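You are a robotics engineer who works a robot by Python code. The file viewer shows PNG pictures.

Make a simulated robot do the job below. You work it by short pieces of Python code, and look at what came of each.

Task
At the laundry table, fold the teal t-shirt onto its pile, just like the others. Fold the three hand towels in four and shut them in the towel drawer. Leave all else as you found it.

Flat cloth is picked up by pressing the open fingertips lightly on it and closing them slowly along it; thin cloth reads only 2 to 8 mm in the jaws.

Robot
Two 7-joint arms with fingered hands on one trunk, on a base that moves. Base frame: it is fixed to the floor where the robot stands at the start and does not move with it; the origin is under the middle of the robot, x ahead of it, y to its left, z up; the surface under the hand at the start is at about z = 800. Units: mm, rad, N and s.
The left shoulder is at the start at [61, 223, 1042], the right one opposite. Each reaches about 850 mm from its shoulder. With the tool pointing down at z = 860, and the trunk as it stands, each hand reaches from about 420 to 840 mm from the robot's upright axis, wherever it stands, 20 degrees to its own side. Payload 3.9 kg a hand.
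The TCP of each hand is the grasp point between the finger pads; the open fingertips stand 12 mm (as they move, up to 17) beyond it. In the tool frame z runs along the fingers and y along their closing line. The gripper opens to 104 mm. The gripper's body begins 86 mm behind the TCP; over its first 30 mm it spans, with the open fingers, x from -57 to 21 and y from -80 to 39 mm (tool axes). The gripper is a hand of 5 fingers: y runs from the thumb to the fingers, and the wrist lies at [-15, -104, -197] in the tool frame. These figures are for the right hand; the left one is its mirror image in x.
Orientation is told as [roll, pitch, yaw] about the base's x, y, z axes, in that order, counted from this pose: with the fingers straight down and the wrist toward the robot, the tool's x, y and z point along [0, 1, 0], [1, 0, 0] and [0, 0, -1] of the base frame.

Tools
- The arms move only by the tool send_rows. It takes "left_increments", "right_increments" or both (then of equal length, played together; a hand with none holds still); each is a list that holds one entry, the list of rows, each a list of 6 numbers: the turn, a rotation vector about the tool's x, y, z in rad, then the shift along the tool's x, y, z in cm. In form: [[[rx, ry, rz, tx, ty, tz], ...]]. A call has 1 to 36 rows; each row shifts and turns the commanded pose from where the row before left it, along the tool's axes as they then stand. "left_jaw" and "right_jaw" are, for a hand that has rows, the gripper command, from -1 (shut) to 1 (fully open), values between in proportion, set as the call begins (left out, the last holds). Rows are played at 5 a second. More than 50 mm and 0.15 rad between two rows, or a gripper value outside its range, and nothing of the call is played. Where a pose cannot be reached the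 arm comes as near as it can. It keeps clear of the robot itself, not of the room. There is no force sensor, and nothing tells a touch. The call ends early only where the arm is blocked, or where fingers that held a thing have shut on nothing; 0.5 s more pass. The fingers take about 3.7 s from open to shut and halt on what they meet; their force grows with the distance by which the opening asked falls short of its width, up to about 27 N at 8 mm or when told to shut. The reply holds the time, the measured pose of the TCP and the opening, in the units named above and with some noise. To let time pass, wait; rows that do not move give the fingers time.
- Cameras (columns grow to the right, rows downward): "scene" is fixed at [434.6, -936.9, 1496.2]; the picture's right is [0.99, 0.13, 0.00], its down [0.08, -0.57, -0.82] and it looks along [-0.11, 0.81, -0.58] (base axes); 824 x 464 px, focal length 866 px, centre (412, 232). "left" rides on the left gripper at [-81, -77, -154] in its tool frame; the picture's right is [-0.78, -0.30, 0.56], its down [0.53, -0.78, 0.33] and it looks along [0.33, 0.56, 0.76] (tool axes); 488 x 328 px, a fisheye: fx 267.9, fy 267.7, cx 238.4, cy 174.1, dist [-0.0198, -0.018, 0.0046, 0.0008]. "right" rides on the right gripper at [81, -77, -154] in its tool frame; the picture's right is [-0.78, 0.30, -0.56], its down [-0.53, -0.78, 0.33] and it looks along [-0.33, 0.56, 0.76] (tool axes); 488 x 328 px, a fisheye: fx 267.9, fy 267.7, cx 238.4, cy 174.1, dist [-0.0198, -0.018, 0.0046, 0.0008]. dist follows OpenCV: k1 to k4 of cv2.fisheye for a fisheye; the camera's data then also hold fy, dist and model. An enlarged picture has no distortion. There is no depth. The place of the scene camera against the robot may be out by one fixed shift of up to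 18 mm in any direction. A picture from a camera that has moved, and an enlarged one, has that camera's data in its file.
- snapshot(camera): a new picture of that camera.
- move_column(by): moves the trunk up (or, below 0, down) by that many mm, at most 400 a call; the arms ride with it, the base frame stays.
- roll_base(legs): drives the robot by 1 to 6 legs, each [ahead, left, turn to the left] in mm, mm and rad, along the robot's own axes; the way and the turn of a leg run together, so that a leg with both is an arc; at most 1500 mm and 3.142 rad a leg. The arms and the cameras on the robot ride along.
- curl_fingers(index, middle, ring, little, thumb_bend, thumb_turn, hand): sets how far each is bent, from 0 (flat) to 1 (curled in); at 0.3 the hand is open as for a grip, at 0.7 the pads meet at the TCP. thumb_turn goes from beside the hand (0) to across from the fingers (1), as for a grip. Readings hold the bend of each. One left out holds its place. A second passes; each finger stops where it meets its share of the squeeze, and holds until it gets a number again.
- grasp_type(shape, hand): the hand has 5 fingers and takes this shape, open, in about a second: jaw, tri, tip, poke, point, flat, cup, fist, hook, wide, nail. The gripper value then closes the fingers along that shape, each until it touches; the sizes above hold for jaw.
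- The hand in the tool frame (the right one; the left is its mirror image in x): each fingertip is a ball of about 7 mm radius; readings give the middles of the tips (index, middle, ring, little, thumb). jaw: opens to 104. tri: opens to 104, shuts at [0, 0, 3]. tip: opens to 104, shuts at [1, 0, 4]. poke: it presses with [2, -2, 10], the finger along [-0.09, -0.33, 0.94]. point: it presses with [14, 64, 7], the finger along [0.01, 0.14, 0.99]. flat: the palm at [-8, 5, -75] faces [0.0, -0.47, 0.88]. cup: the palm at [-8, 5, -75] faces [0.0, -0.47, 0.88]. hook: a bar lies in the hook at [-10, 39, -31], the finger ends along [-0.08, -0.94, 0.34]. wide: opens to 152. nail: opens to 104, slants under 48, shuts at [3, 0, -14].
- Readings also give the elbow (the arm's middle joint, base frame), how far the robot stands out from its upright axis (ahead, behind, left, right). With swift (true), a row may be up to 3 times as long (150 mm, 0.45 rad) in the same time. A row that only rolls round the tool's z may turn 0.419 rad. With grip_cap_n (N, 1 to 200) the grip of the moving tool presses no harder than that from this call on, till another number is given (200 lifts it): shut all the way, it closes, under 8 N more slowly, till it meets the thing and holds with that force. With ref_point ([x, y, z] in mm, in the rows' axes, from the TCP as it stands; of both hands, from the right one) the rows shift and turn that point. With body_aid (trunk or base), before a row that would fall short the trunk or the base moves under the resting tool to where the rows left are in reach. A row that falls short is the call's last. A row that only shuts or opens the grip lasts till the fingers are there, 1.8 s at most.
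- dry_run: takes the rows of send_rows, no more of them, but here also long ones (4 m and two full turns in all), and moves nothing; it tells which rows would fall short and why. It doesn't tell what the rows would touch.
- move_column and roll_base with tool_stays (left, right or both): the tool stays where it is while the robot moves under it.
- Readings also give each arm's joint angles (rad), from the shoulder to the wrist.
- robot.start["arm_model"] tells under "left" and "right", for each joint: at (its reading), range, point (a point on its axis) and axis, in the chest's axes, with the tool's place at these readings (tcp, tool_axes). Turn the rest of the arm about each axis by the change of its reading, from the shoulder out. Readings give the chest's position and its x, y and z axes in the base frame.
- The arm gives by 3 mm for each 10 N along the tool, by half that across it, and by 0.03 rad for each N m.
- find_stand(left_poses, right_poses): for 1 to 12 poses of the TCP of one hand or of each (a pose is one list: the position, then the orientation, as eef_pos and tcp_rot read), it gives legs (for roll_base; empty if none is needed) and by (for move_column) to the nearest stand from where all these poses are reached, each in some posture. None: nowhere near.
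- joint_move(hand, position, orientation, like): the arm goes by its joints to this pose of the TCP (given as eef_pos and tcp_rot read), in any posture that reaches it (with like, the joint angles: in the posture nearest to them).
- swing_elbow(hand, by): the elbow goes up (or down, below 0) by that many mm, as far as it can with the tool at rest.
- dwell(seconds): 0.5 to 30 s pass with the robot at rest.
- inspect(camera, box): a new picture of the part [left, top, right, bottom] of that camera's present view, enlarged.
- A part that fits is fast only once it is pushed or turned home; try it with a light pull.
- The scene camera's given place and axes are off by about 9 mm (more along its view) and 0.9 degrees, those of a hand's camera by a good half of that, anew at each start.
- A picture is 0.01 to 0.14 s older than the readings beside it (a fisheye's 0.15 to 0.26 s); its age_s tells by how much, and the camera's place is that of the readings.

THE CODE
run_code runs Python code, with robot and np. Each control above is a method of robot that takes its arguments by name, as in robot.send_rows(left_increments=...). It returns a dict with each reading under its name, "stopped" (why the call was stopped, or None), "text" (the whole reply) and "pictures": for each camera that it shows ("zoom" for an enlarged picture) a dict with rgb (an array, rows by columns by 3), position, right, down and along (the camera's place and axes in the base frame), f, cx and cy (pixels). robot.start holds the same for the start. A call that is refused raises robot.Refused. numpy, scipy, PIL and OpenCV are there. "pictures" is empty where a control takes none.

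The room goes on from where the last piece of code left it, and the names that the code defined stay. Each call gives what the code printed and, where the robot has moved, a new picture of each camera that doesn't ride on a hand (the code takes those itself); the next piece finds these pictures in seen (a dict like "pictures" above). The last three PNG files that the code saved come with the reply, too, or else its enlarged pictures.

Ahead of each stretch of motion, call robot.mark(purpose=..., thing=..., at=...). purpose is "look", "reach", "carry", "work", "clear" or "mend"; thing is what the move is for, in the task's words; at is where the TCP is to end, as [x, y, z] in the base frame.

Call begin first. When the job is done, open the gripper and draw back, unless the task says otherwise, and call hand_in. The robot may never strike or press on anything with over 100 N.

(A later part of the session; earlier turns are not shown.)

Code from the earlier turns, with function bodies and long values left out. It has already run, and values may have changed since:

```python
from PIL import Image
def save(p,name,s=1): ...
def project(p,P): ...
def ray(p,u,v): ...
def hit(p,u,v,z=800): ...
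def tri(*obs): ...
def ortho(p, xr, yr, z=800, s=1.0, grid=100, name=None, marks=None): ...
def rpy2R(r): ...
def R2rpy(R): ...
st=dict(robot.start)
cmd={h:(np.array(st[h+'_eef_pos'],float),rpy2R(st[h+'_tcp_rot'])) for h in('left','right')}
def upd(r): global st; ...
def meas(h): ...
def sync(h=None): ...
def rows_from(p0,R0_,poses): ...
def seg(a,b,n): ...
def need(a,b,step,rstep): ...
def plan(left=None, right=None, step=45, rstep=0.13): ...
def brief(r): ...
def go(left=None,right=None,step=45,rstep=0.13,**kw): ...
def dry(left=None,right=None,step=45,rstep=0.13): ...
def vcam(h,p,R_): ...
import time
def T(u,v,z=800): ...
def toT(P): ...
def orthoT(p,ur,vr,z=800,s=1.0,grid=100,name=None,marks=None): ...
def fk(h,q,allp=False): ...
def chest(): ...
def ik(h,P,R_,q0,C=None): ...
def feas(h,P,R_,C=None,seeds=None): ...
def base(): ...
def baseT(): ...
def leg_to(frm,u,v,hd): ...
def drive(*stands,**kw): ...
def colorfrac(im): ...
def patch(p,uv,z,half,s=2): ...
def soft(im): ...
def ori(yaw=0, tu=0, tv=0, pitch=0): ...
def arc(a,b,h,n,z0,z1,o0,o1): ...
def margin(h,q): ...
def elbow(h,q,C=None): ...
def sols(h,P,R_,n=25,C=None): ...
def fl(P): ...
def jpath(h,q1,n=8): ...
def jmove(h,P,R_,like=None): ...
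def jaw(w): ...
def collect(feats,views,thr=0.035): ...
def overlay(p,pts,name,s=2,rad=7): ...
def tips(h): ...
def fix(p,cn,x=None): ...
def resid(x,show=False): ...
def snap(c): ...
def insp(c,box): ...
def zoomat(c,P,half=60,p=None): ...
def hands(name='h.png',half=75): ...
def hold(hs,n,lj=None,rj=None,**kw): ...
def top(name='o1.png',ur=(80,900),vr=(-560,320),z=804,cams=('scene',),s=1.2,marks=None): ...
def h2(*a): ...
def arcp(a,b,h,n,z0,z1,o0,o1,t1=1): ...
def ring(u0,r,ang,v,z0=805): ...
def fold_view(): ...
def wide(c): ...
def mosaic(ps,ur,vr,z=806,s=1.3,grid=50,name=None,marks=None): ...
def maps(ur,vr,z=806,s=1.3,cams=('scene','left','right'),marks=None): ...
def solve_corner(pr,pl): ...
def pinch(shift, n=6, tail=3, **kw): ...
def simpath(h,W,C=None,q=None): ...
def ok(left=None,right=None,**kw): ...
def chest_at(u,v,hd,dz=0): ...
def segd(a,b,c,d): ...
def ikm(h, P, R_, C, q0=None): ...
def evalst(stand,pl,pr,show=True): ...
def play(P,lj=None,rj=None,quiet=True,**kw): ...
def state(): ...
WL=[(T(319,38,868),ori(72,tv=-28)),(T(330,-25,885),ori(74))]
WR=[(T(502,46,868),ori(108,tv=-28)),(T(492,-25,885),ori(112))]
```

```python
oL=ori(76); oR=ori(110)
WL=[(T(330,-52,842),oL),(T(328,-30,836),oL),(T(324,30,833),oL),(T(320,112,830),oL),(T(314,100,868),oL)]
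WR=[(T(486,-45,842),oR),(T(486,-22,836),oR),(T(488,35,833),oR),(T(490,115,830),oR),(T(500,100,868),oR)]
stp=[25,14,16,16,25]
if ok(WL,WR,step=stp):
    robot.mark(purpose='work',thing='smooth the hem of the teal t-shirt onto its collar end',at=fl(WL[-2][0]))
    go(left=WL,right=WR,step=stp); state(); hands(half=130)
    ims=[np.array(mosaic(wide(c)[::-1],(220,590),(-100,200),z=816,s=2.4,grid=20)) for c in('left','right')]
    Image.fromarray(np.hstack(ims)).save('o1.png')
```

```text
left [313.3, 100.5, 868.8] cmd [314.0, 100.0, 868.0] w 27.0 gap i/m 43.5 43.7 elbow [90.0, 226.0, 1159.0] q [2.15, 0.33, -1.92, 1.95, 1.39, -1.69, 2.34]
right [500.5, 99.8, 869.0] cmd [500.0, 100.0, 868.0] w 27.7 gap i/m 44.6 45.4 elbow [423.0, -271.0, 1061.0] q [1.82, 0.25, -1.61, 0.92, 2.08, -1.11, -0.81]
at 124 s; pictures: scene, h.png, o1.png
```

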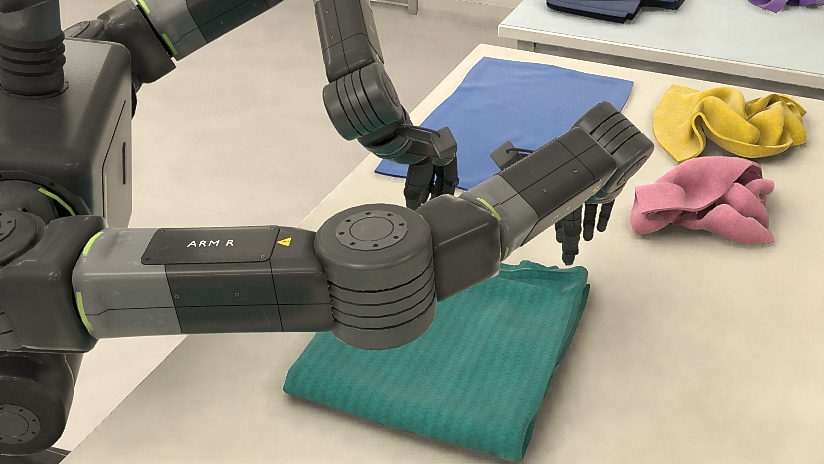

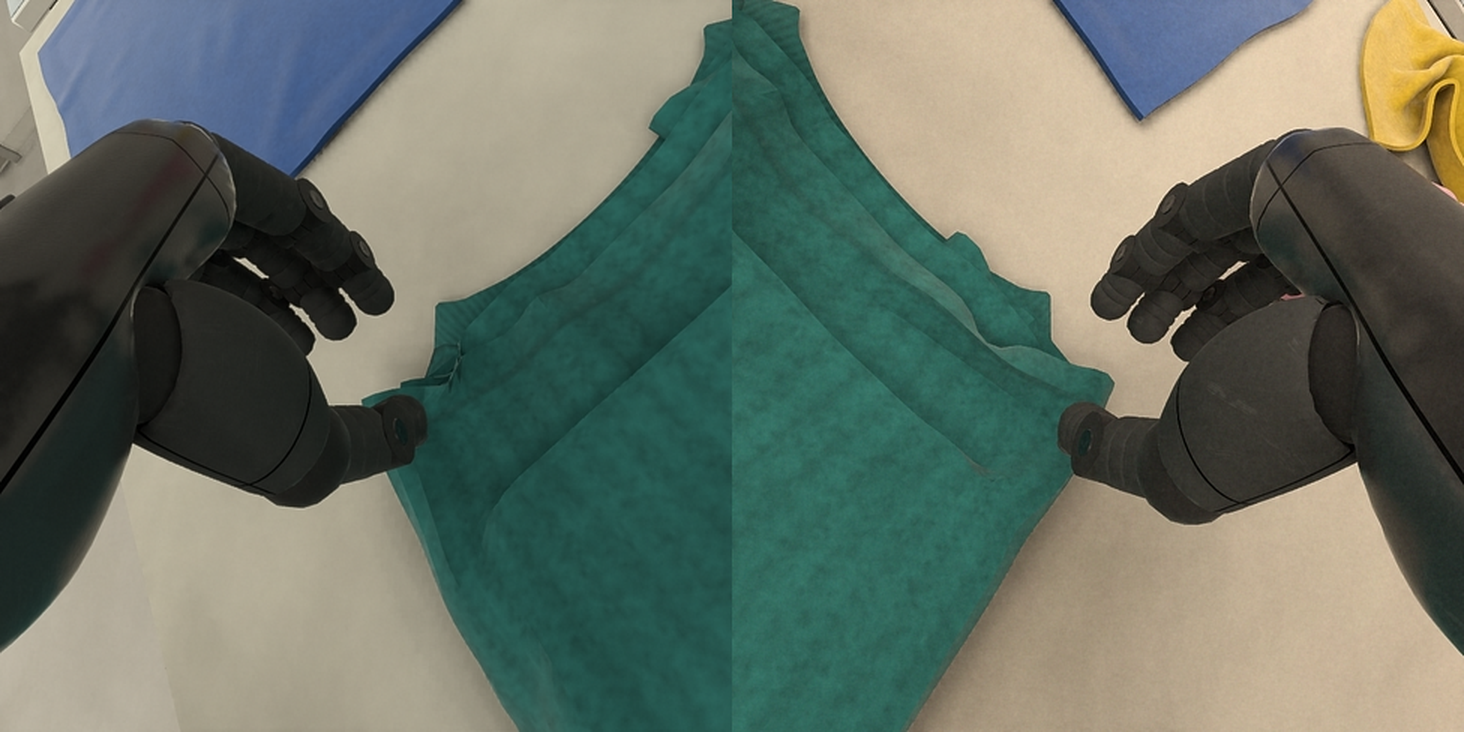

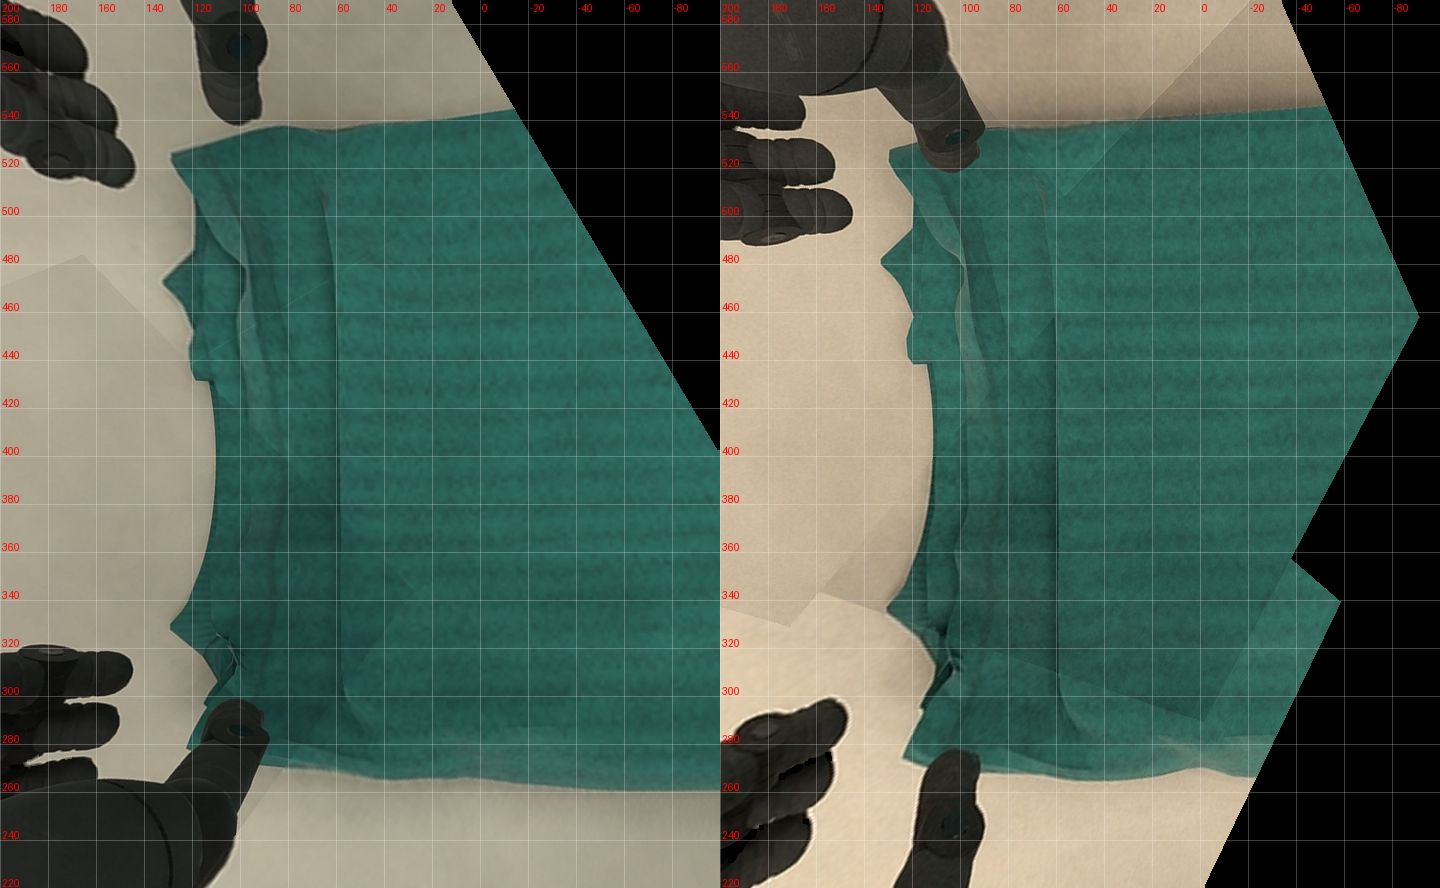

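```python
oL=ori(74,pitch=-2); oR=ori(108,pitch=-2); gL=(302,65); gR=(502,65)
robot.mark(purpose='reach',thing='collar end of the folded teal t-shirt',at=fl(T(*gL,817)))
WL=[(T(*gL,850),oL),(T(*gL,830),oL),(T(*gL,817),oL)]; WR=[(T(*gR,850),oR),(T(*gR,830),oR),(T(*gR,817),oR)]
if ok(WL,WR):
    go(left=WL,right=WR,step=[14,12,5],lj=jaw(52),rj=jaw(52)); state(); hands('h0.png',half=90)
```

```text
left [301.0, 64.3, 820.2] cmd [302.0, 65.0, 817.0] w 50.5 gap i/m 65.9 67.3 elbow [121.0, 207.0, 1133.0] q [2.06, 0.23, -1.96, 2.01, 1.3, -1.7, 2.5]
right [502.8, 64.3, 820.4] cmd [502.0, 65.0, 817.0] w 50.9 gap i/m 66.7 67.6 elbow [437.0, -320.0, 1035.0] q [1.73, 0.41, -1.63, 1.12, 2.05, -0.97, -0.79]
at 126 s; pictures: scene, h0.png
```

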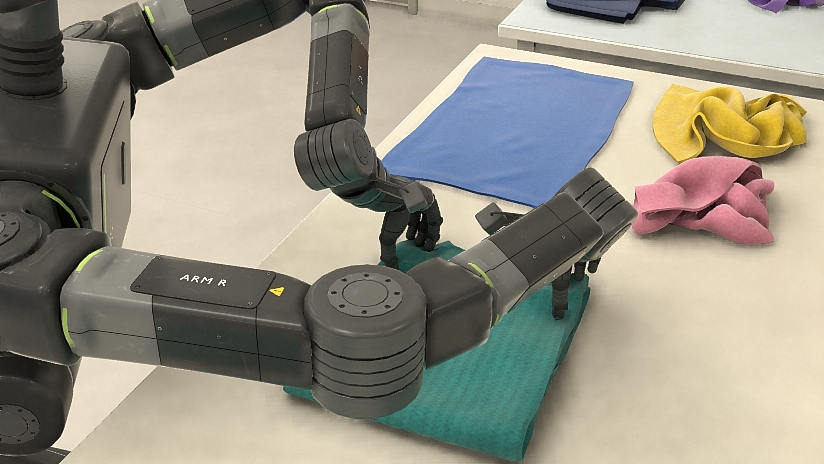

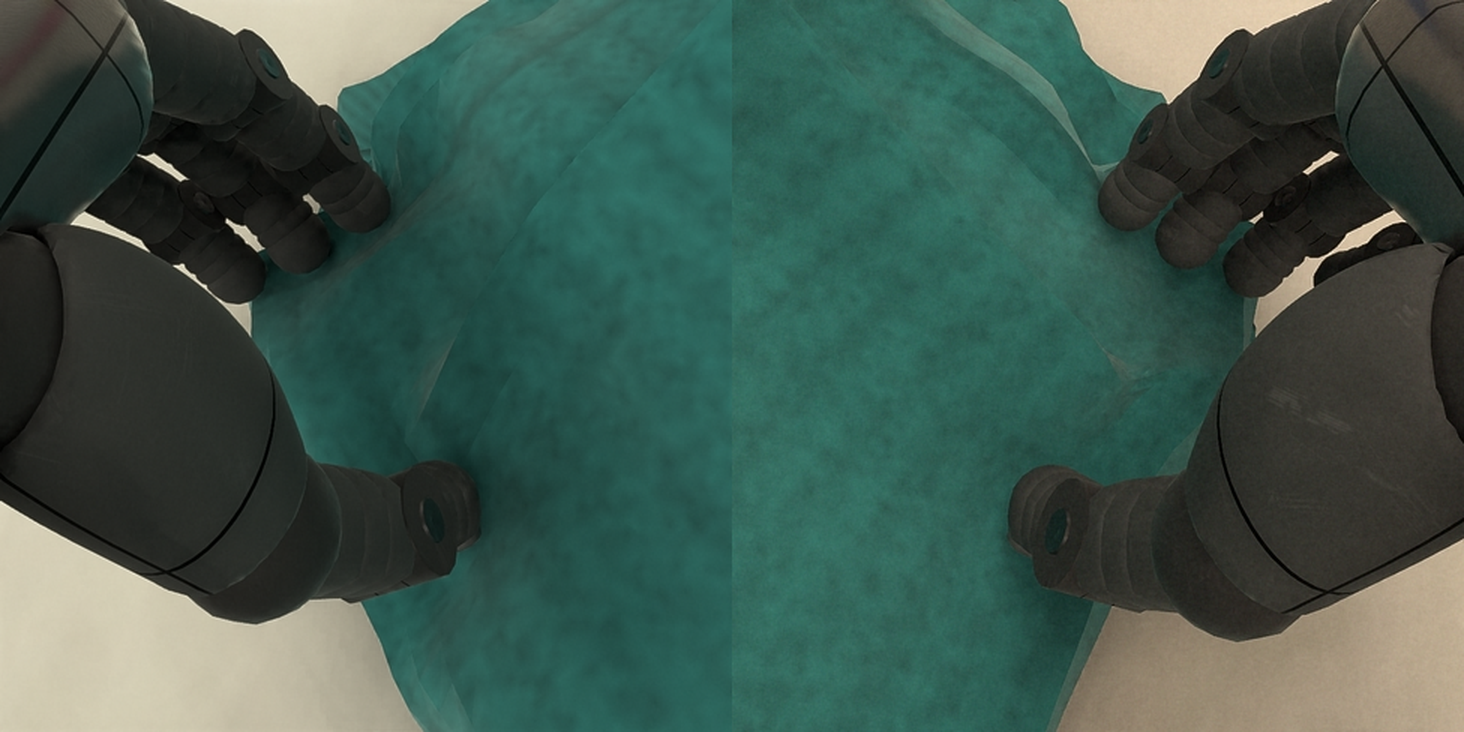

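```python
robot.mark(purpose='work',thing='pinch the collar end of the folded teal t-shirt',at=fl(cmd['left'][0]))
pinch({'left':-13,'right':-13},n=7,tail=4); state(); hands('h0.png',half=90)
def cross(name='x.png',half=50):
    a=zoomat('right',meas('left')[0],half); b=zoomat('left',meas('right')[0],half)
    Image.fromarray(np.hstack([a['rgb'],b['rgb']]).astype('uint8')).resize((1464,732),Image.LANCZOS).save(name)
cross()
```

```text
left [298.7, 52.0, 820.0] cmd [298.4, 52.5, 817.0] w 0.0 gap i/m 16.0 19.4 elbow [129.0, 200.0, 1132.0] q [2.06, 0.2, -1.95, 2.01, 1.32, -1.72, 2.53]
right [505.9, 51.9, 820.3] cmd [506.0, 52.6, 817.0] w 0.0 gap i/m 18.2 20.3 elbow [439.0, -331.0, 1034.0] q [1.73, 0.44, -1.62, 1.15, 2.04, -0.98, -0.8]
at 130 s; pictures: scene, h0.png, x.png
```

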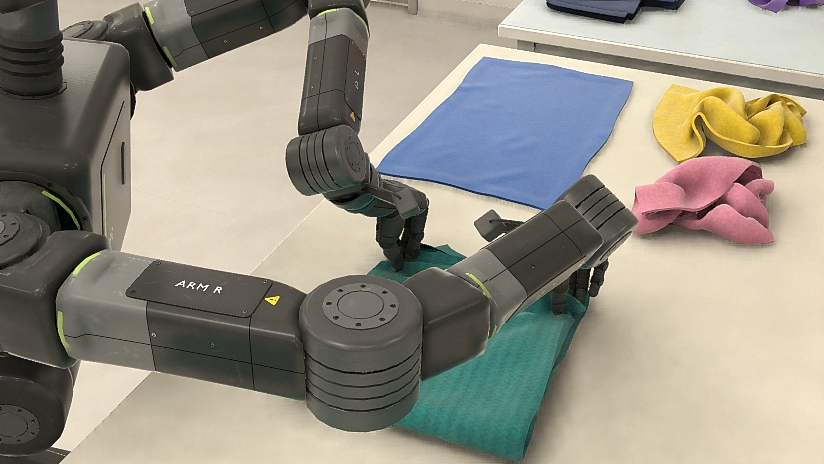

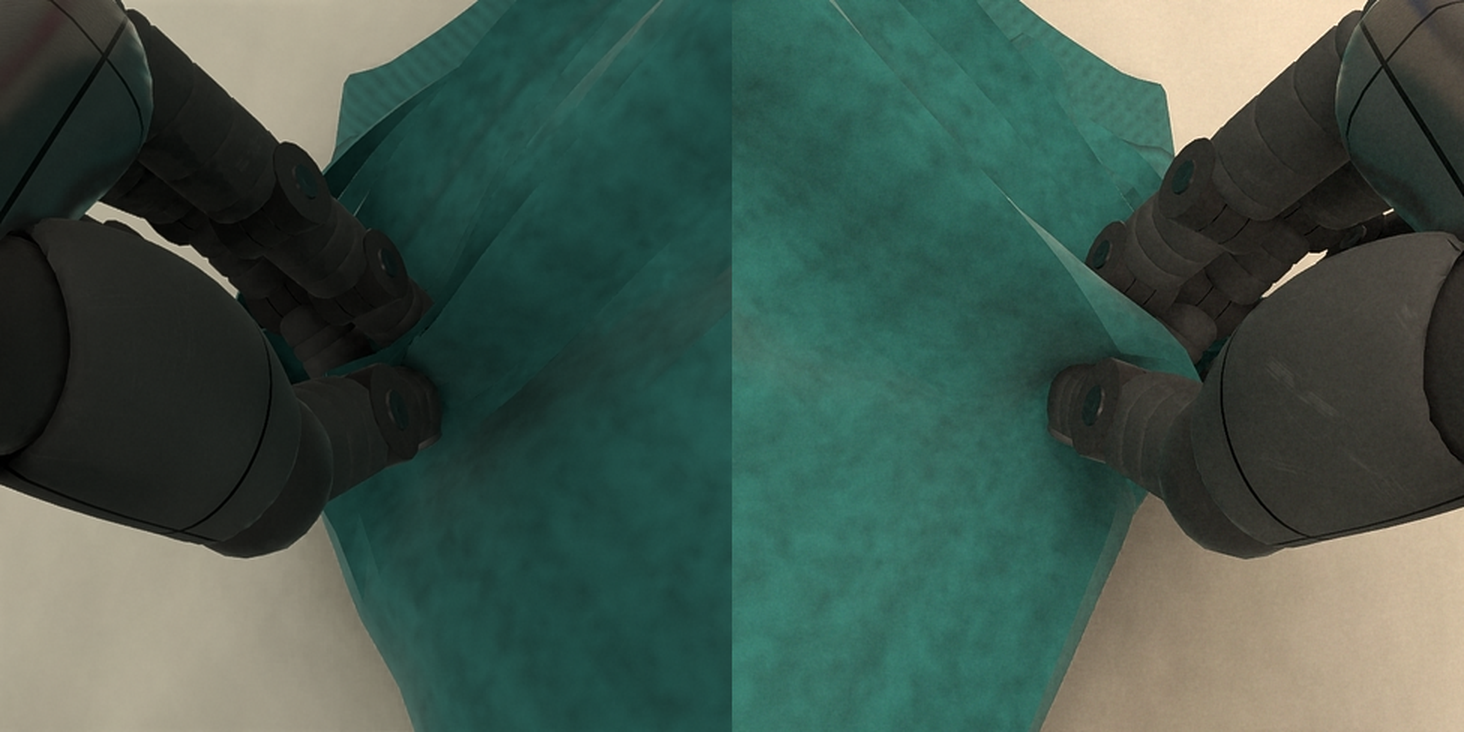

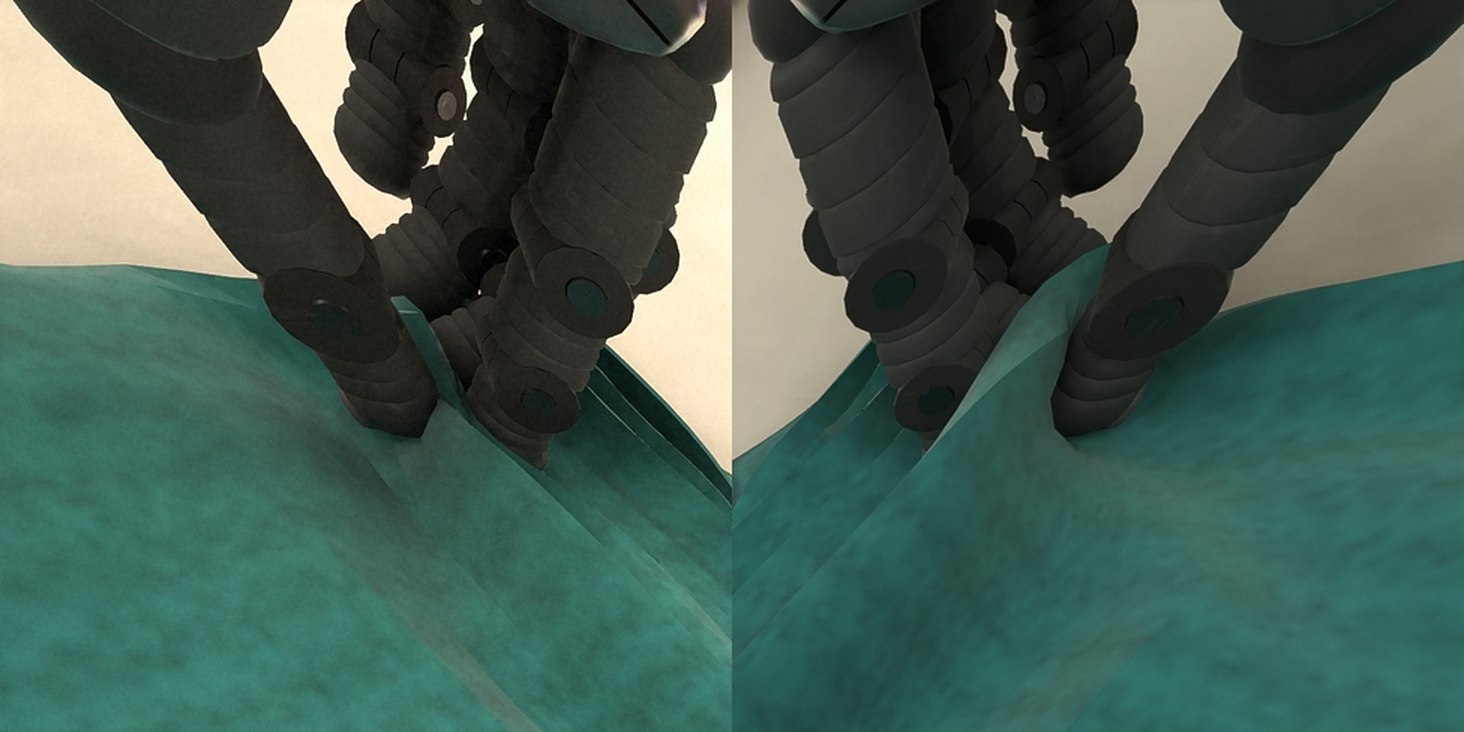

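```python
robot.mark(purpose='carry',thing='folded teal t-shirt onto its pile',at=fl(T(299,48,855)))
go(left=[(T(299,48,855),oL)],right=[(T(505,48,855),oR)],step=14); state(); hands('h0.png',half=110); cross(half=70)
save(insp('scene',[480,220,660,380]),'z1.png',1.2)
```

```text
left [298.3, 48.4, 855.4] cmd [299.0, 48.0, 855.0] w 0.0 gap i/m 16.2 18.3 elbow [120.0, 197.0, 1155.0] q [2.13, 0.21, -1.9, 2.02, 1.4, -1.75, 2.49]
right [505.4, 47.4, 856.1] cmd [505.0, 48.0, 855.0] w 0.0 gap i/m 17.4 20.7 elbow [441.0, -338.0, 1051.0] q [1.79, 0.46, -1.6, 1.18, 2.05, -1.03, -0.75]
at 133 s; pictures: scene, h0.png, x.png, z1.png
```

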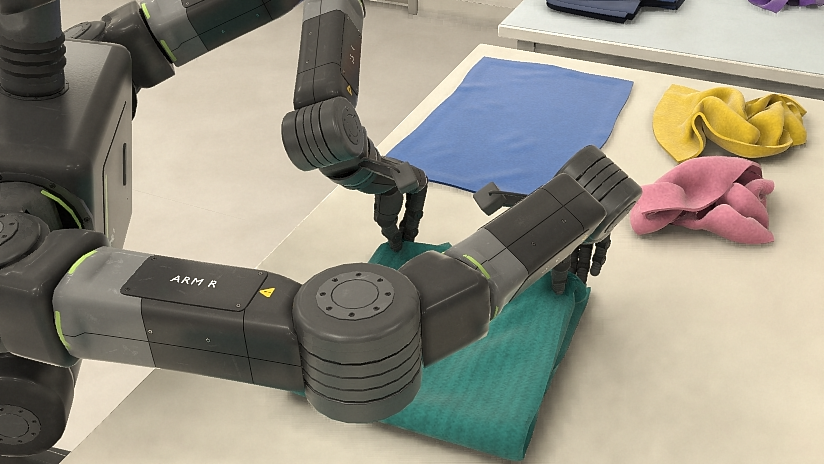

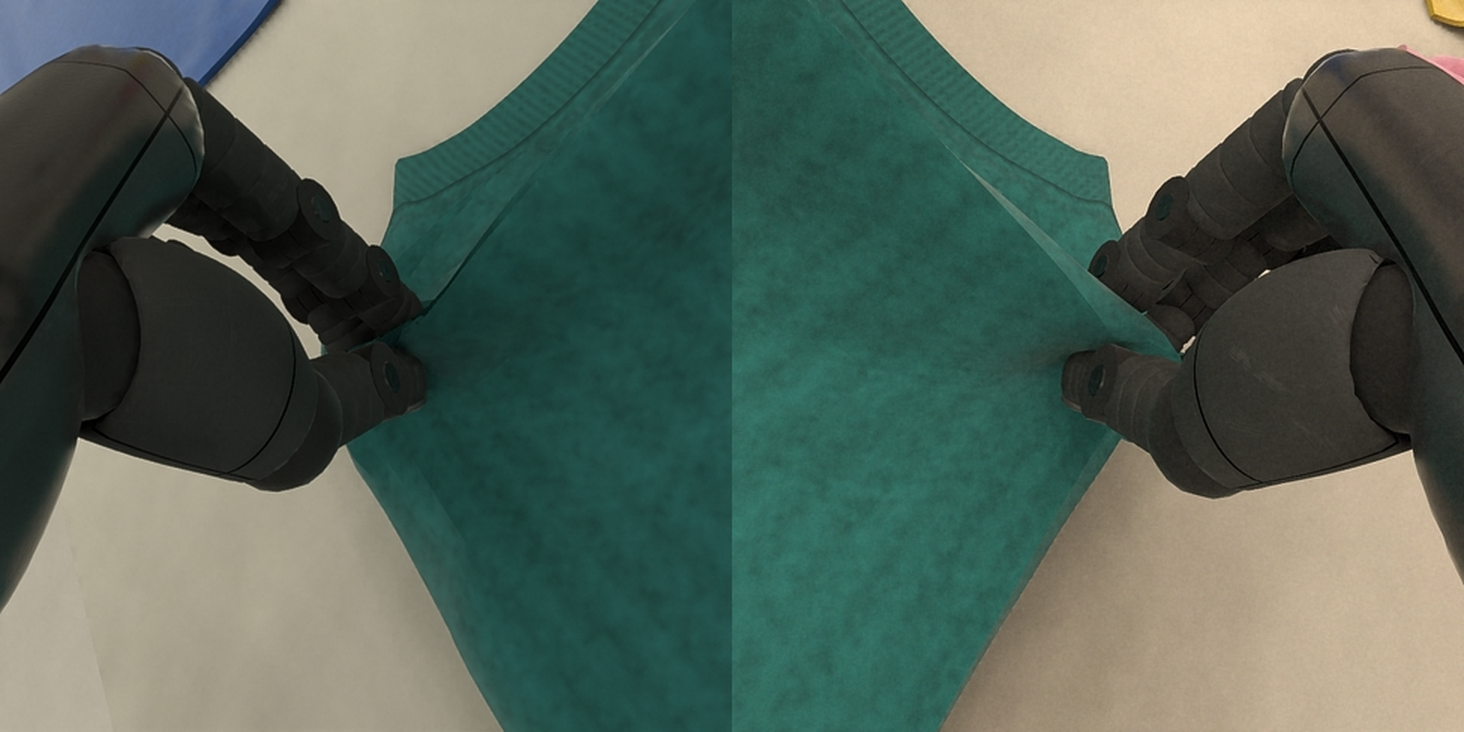

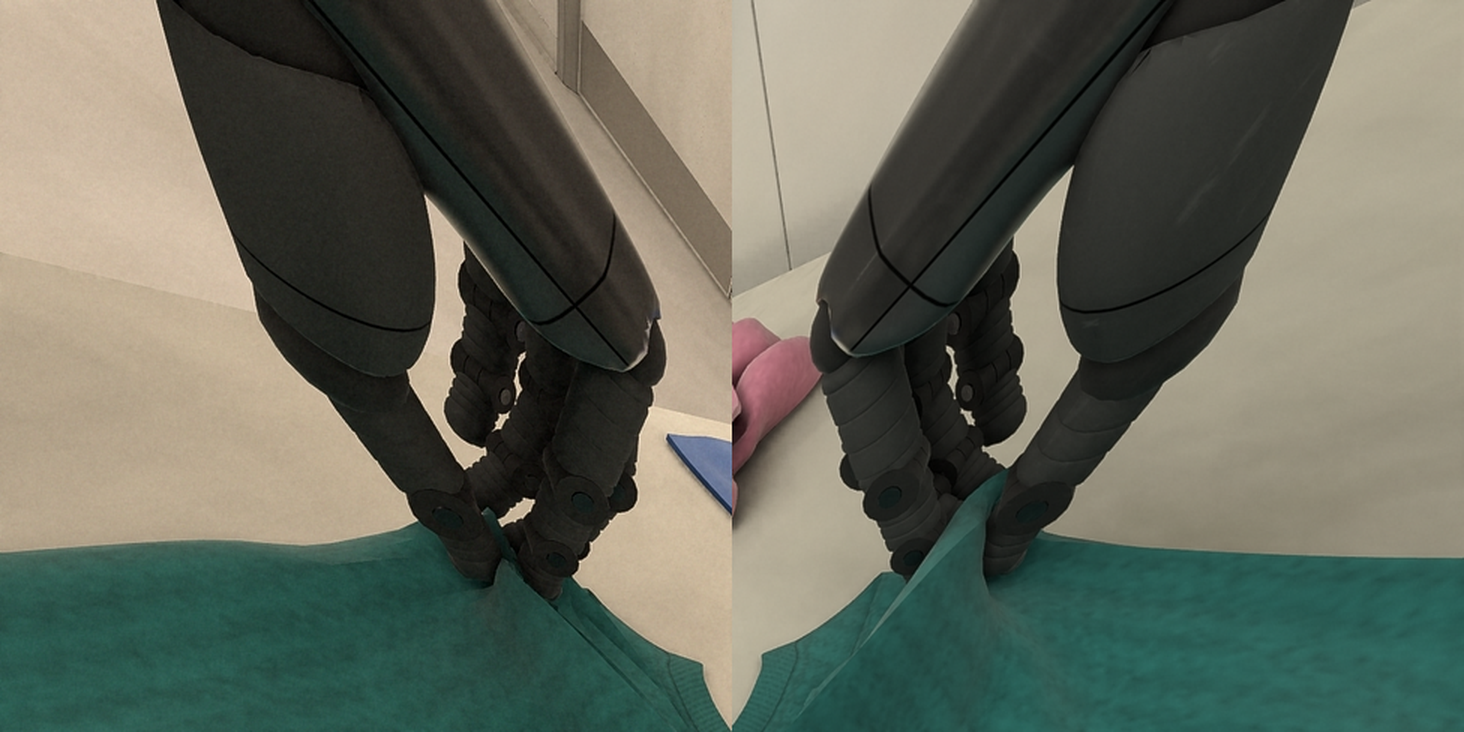

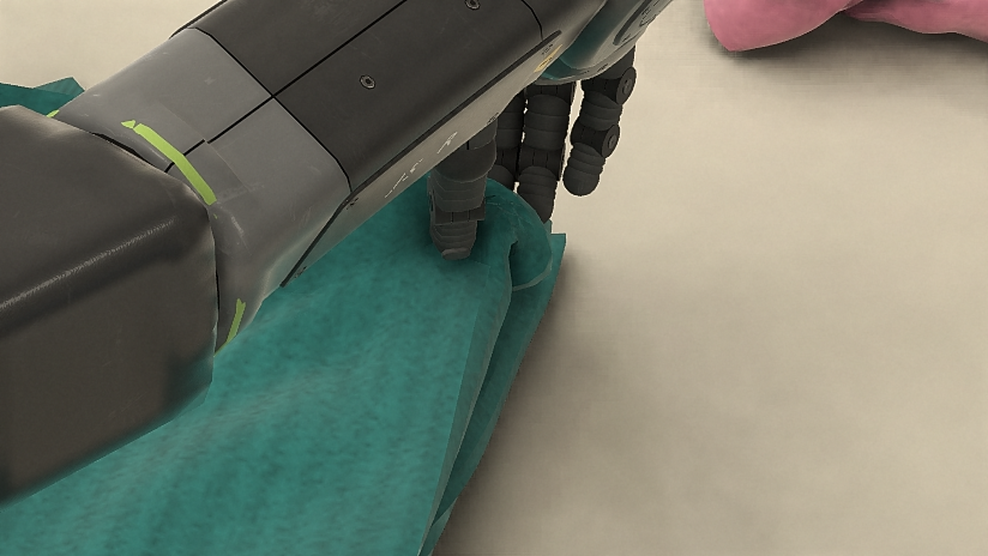

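```python
robot.mark(purpose='mend',thing='grip all layers of the folded teal t-shirt anew',at=fl(T(304,86,850)))
go(left=[(T(299,46,826),oL)],right=[(T(505,46,826),oR)],step=15)
oL=ori(74,pitch=6.5); oR=ori(108,pitch=6.5)
P=plan(left=[(T(300,52,842),oL),(T(304,84,850),oL)],right=[(T(503,52,842),oR),(T(500,84,850),oR)],step=[6,8]); P={h:[cmd[h]]*2+P[h] for h in P}
play(P,lj=jaw(62),rj=jaw(62)); state(); hands(half=110)
ims=[np.array(mosaic(wide(c)[::-1],(240,570),(-20,180),z=803,s=3,grid=20)) for c in('left','right')]
Image.fromarray(np.hstack(ims)).save('o1.png')
```

```text
left [303.3, 84.4, 849.9] cmd [304.0, 84.0, 850.0] w 61.6 gap i/m 77.3 77.1 elbow [85.0, 239.0, 1140.0] q [2.09, 0.38, -1.88, 1.98, 1.4, -1.65, 2.31]
right [499.9, 83.9, 850.6] cmd [500.0, 84.0, 850.0] w 61.2 gap i/m 77.6 78.5 elbow [422.0, -272.0, 1064.0] q [1.82, 0.25, -1.66, 0.96, 2.0, -1.13, -0.71]
at 137 s; pictures: scene, h.png, o1.png
```

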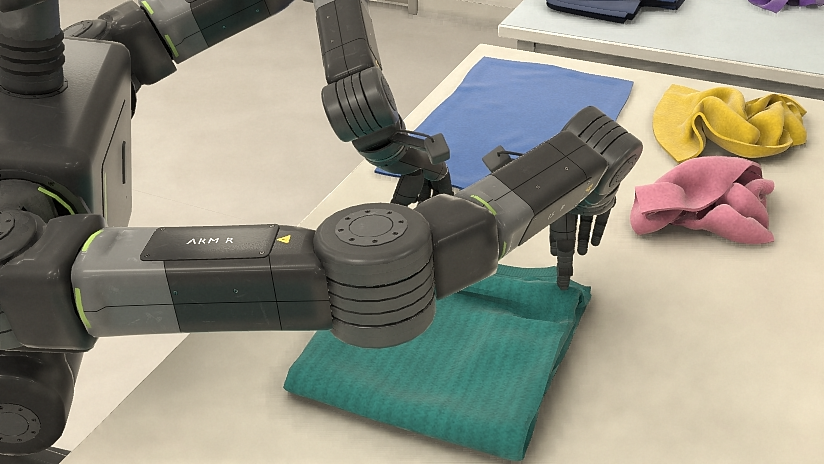

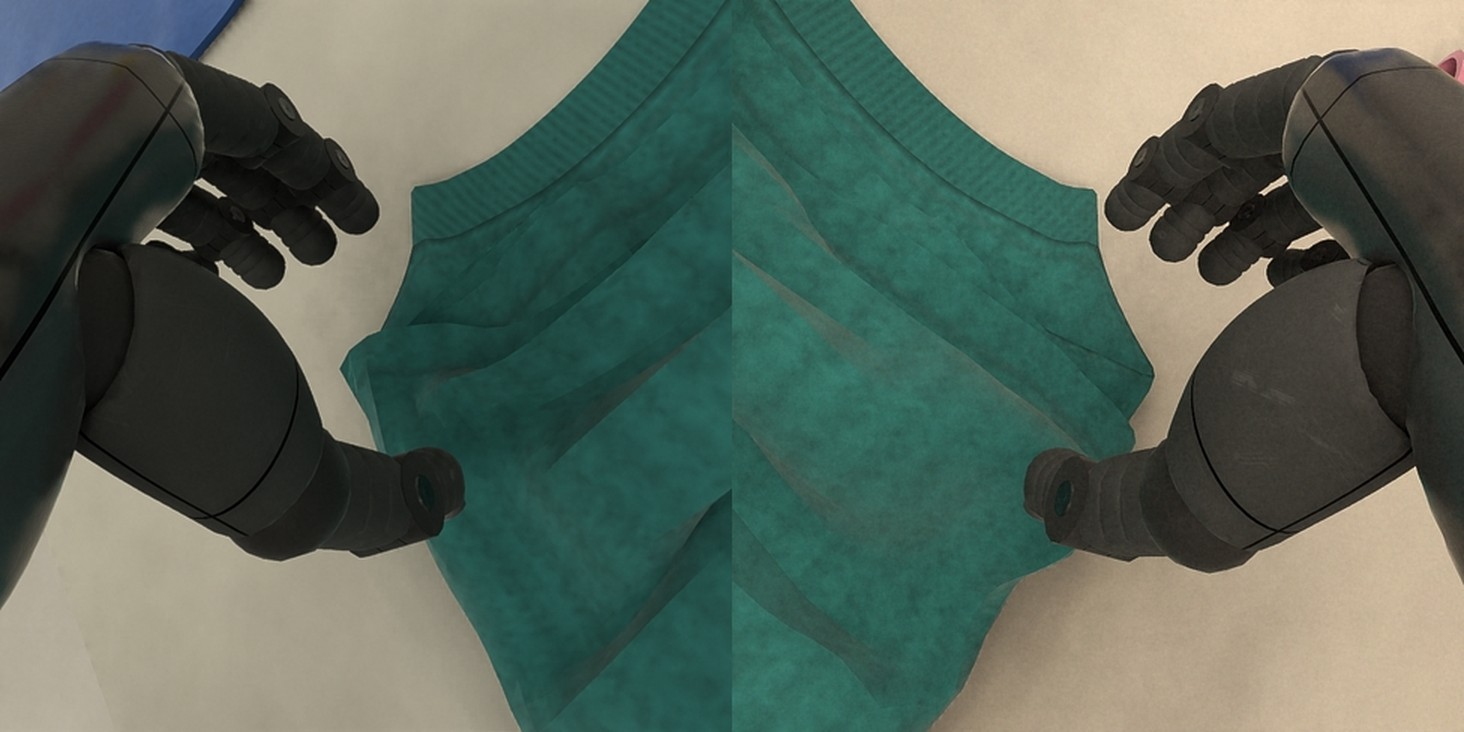

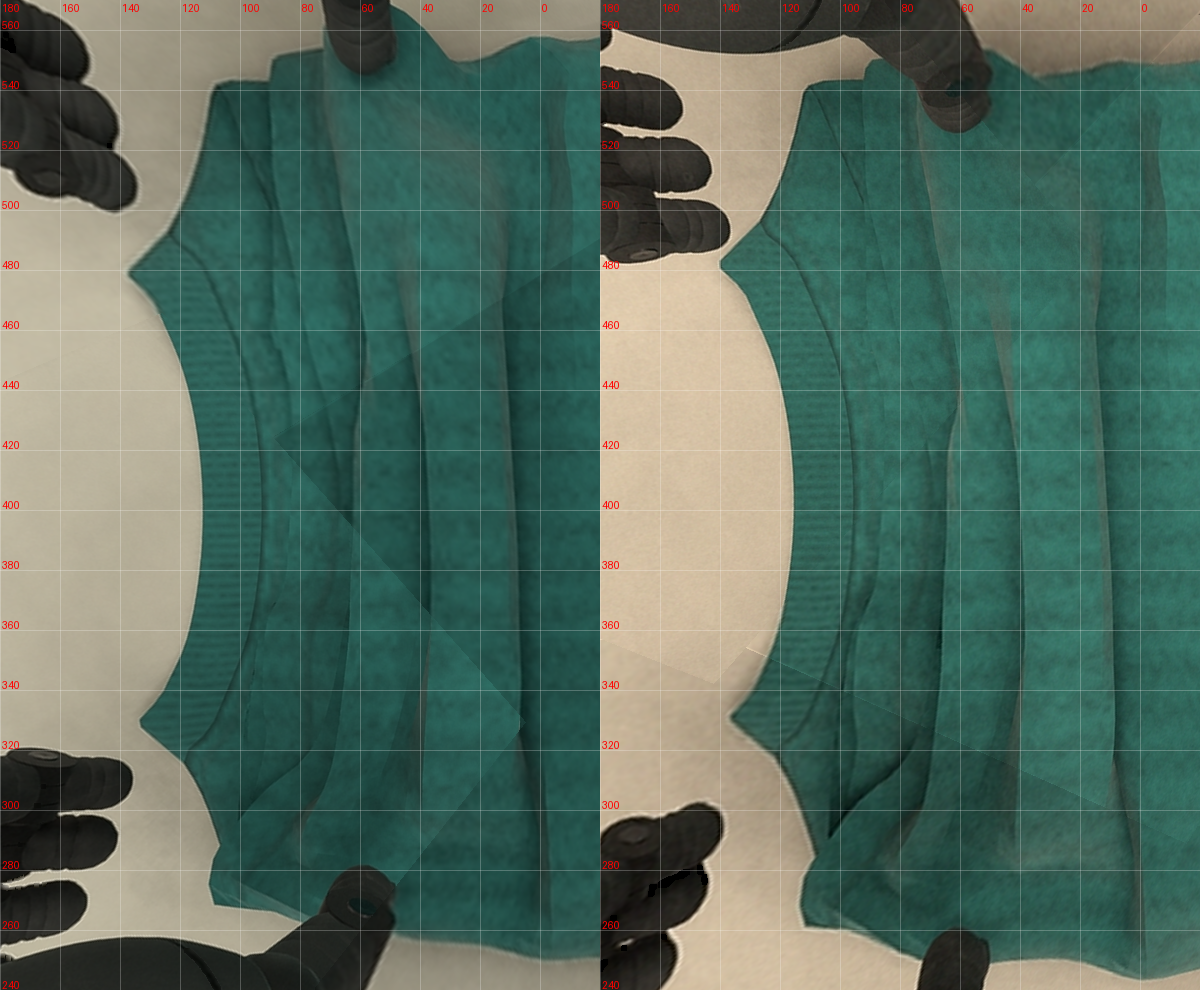

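```python
WL=[(T(300,30,852),oL),(T(299,30,831),oL),(T(299,80,828),oL),(T(299,86,822),oL),(T(299,86,812.5),oL)]
WR=[(T(507,28,852),oR),(T(509,28,831),oR),(T(510,82,828),oR),(T(510,89,822),oR),(T(510,89,812.5),oR)]
stp=[30,12,14,8,5]
if ok(WL,WR,step=stp):
    go(left=WL,right=WR,step=stp); state(); hands(half=100); cross(half=60)
```

```text
left [299.1, 86.4, 816.3] cmd [299.0, 86.0, 812.5] w 61.6 gap i/m 77.4 78.5 elbow [90.0, 240.0, 1127.0] q [2.04, 0.37, -1.95, 2.0, 1.32, -1.59, 2.36]
right [509.5, 90.0, 816.2] cmd [510.0, 89.0, 812.5] w 61.2 gap i/m 78.8 79.4 elbow [418.0, -258.0, 1042.0] q [1.75, 0.21, -1.65, 0.86, 2.0, -1.11, -0.79]
at 141 s; pictures: scene, h.png, x.png
```

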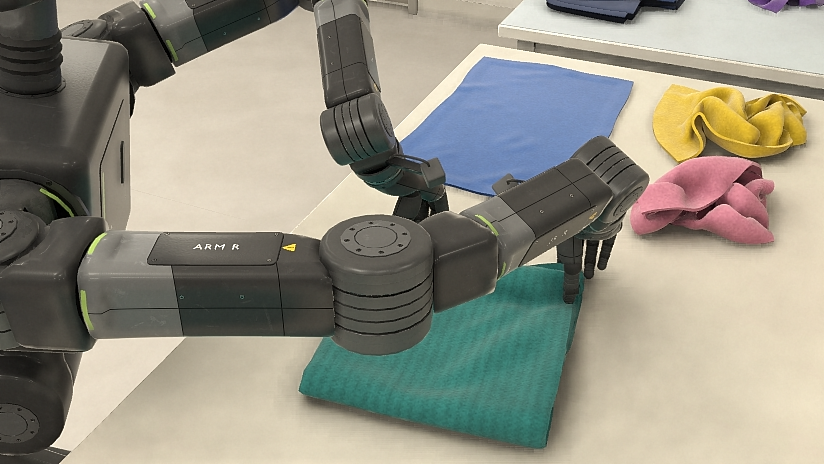

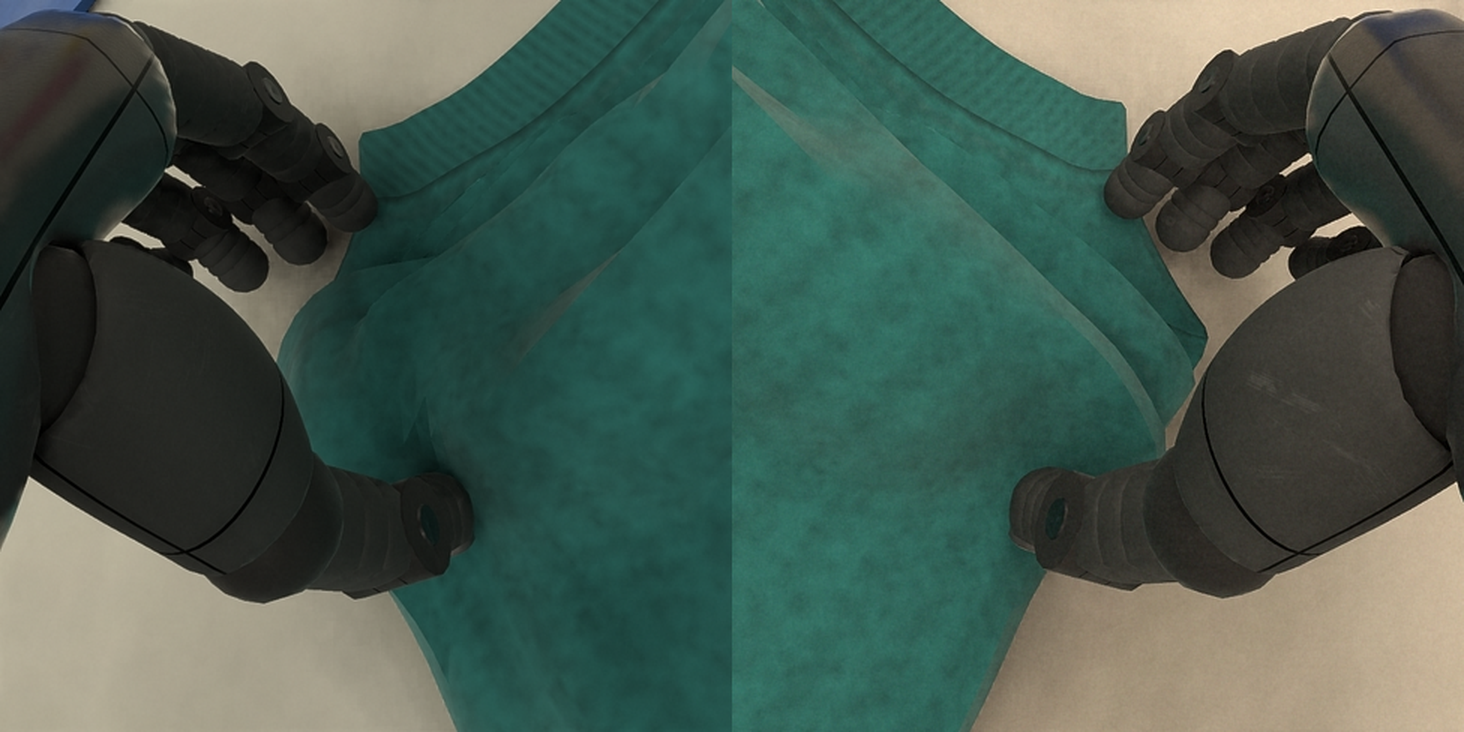

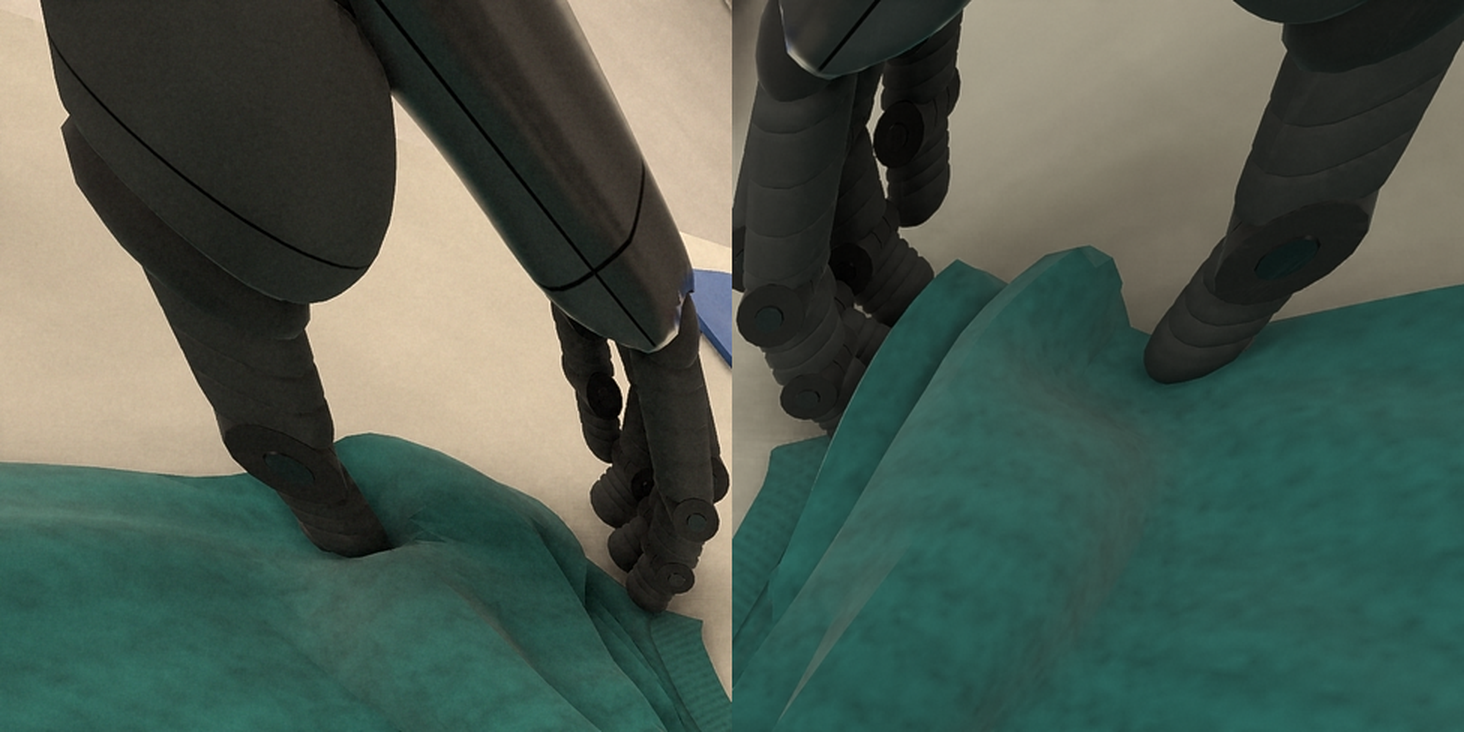

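```python
maps((200,650),(-300,200),s=1.8,z=815,cams=('scene','left','right'))
```

```text
at 142 s; pictures: o1.png, o2.png, o3.png
```

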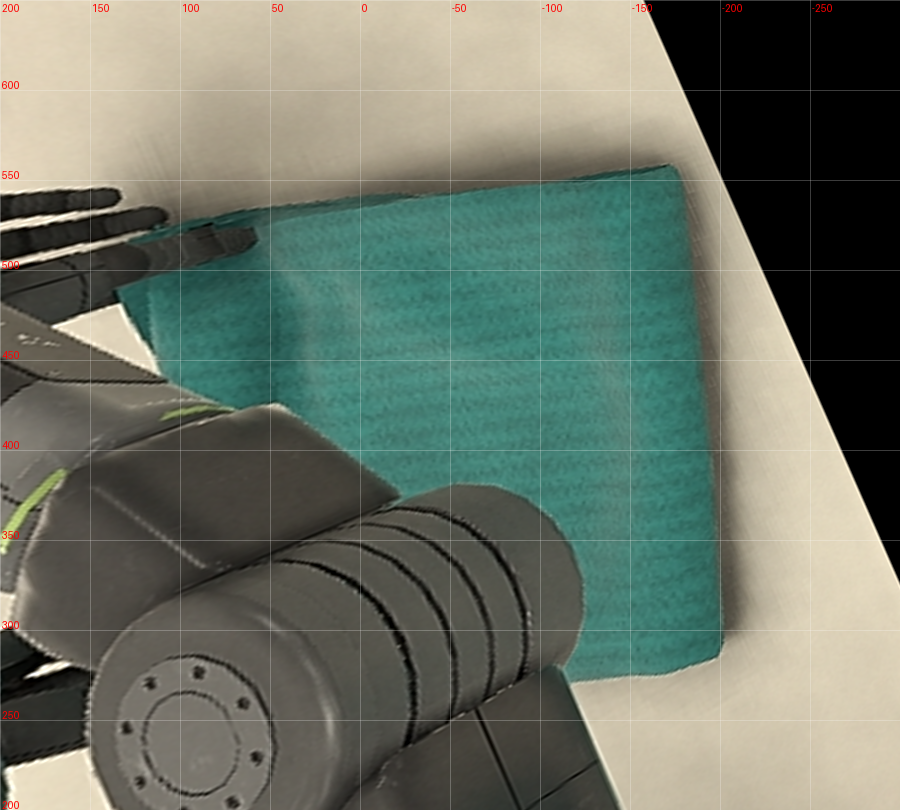

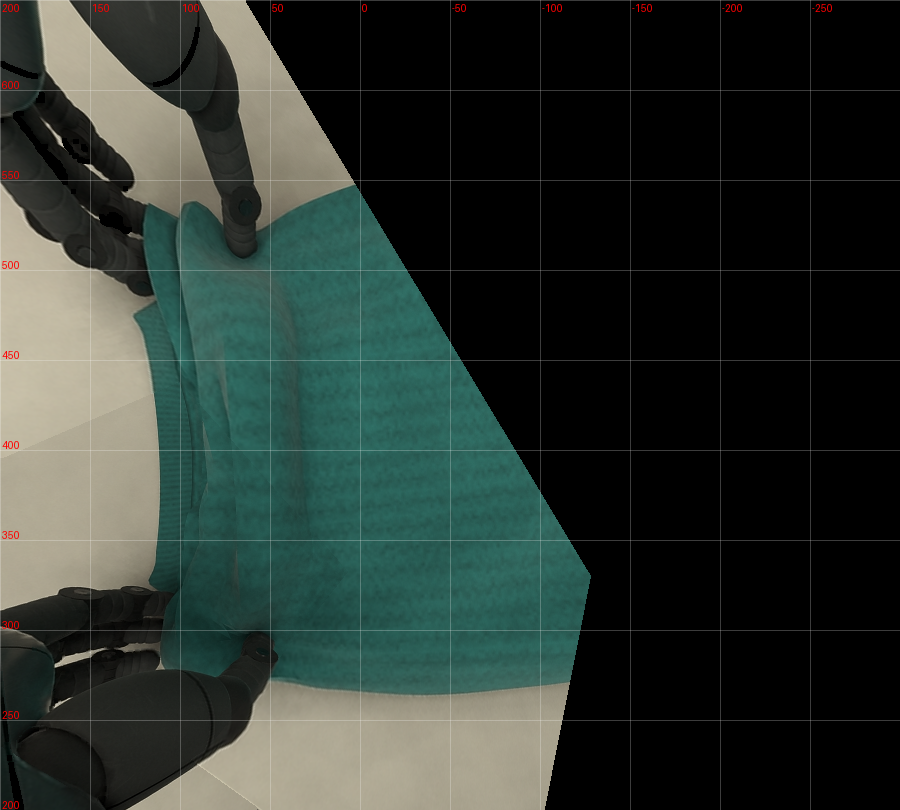

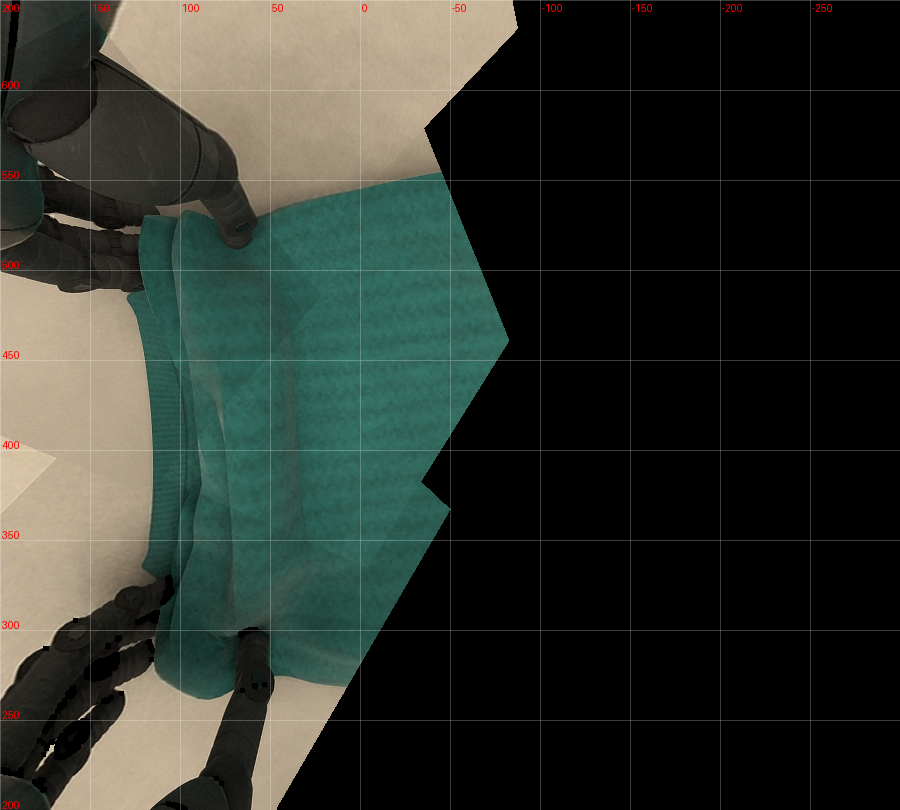

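```python
def at_tip(h,i,P,R_): return (np.asarray(P)-R_@np.array(st[h+'_fingertips'][i]),R_)
tL=toT(tips('left')[4]); tR=toT(tips('right')[4]); print(tL,tR)
oL2=ori(70,pitch=-16); oR2=ori(108,pitch=-16)
WL=[at_tip('left',4,T(tL[0],tL[1],817),oL2),at_tip('left',4,T(tL[0]-4,tL[1]-45,817.5),oL2),at_tip('left',4,T(tL[0]-2,tL[1]-42,850),oL2)]
WR=[at_tip('right',4,T(tR[0],tR[1],817),oR2),at_tip('right',4,T(tR[0]-2,tR[1]-70,818.5),oR2),at_tip('right',4,T(tR[0]-2,tR[1]-60,850),oR2)]
stp=[6,12,15]
if ok(WL,WR,step=stp):
    robot.mark(purpose='mend',thing='slide the hem half of the teal t-shirt back',at=fl(WL[1][0]))
    go(left=WL,right=WR,step=stp); state(); time.sleep(.3); hands(half=120)
    maps((200,650),(-300,200),s=1.8,z=815,cams=('scene',))
    ims=[np.array(mosaic(wide(c)[::-1],(240,570),(-80,170),z=810,s=3,grid=20)) for c in('left','right')]
    Image.fromarray(np.hstack(ims)).save('o2.png')
```

```text
[288.53545025  48.20946082 818.06413923] [522.72017895  52.12090096 817.43126529]
left [298.9, 41.7, 863.8] cmd [298.9, 41.4, 863.4] w 60.0 gap i/m 77.3 77.5 elbow [143.0, 150.0, 1176.0] q [2.19, 0.05, -1.99, 2.06, 1.33, -1.83, 2.61]
right [509.2, 27.4, 865.1] cmd [508.3, 27.6, 864.0] w 61.6 gap i/m 77.5 77.2 elbow [442.0, -391.0, 1021.0] q [1.66, 0.62, -1.47, 1.29, 2.17, -0.92, -0.91]
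at 146 s; pictures: scene, h.png, o1.png, o2.png
```

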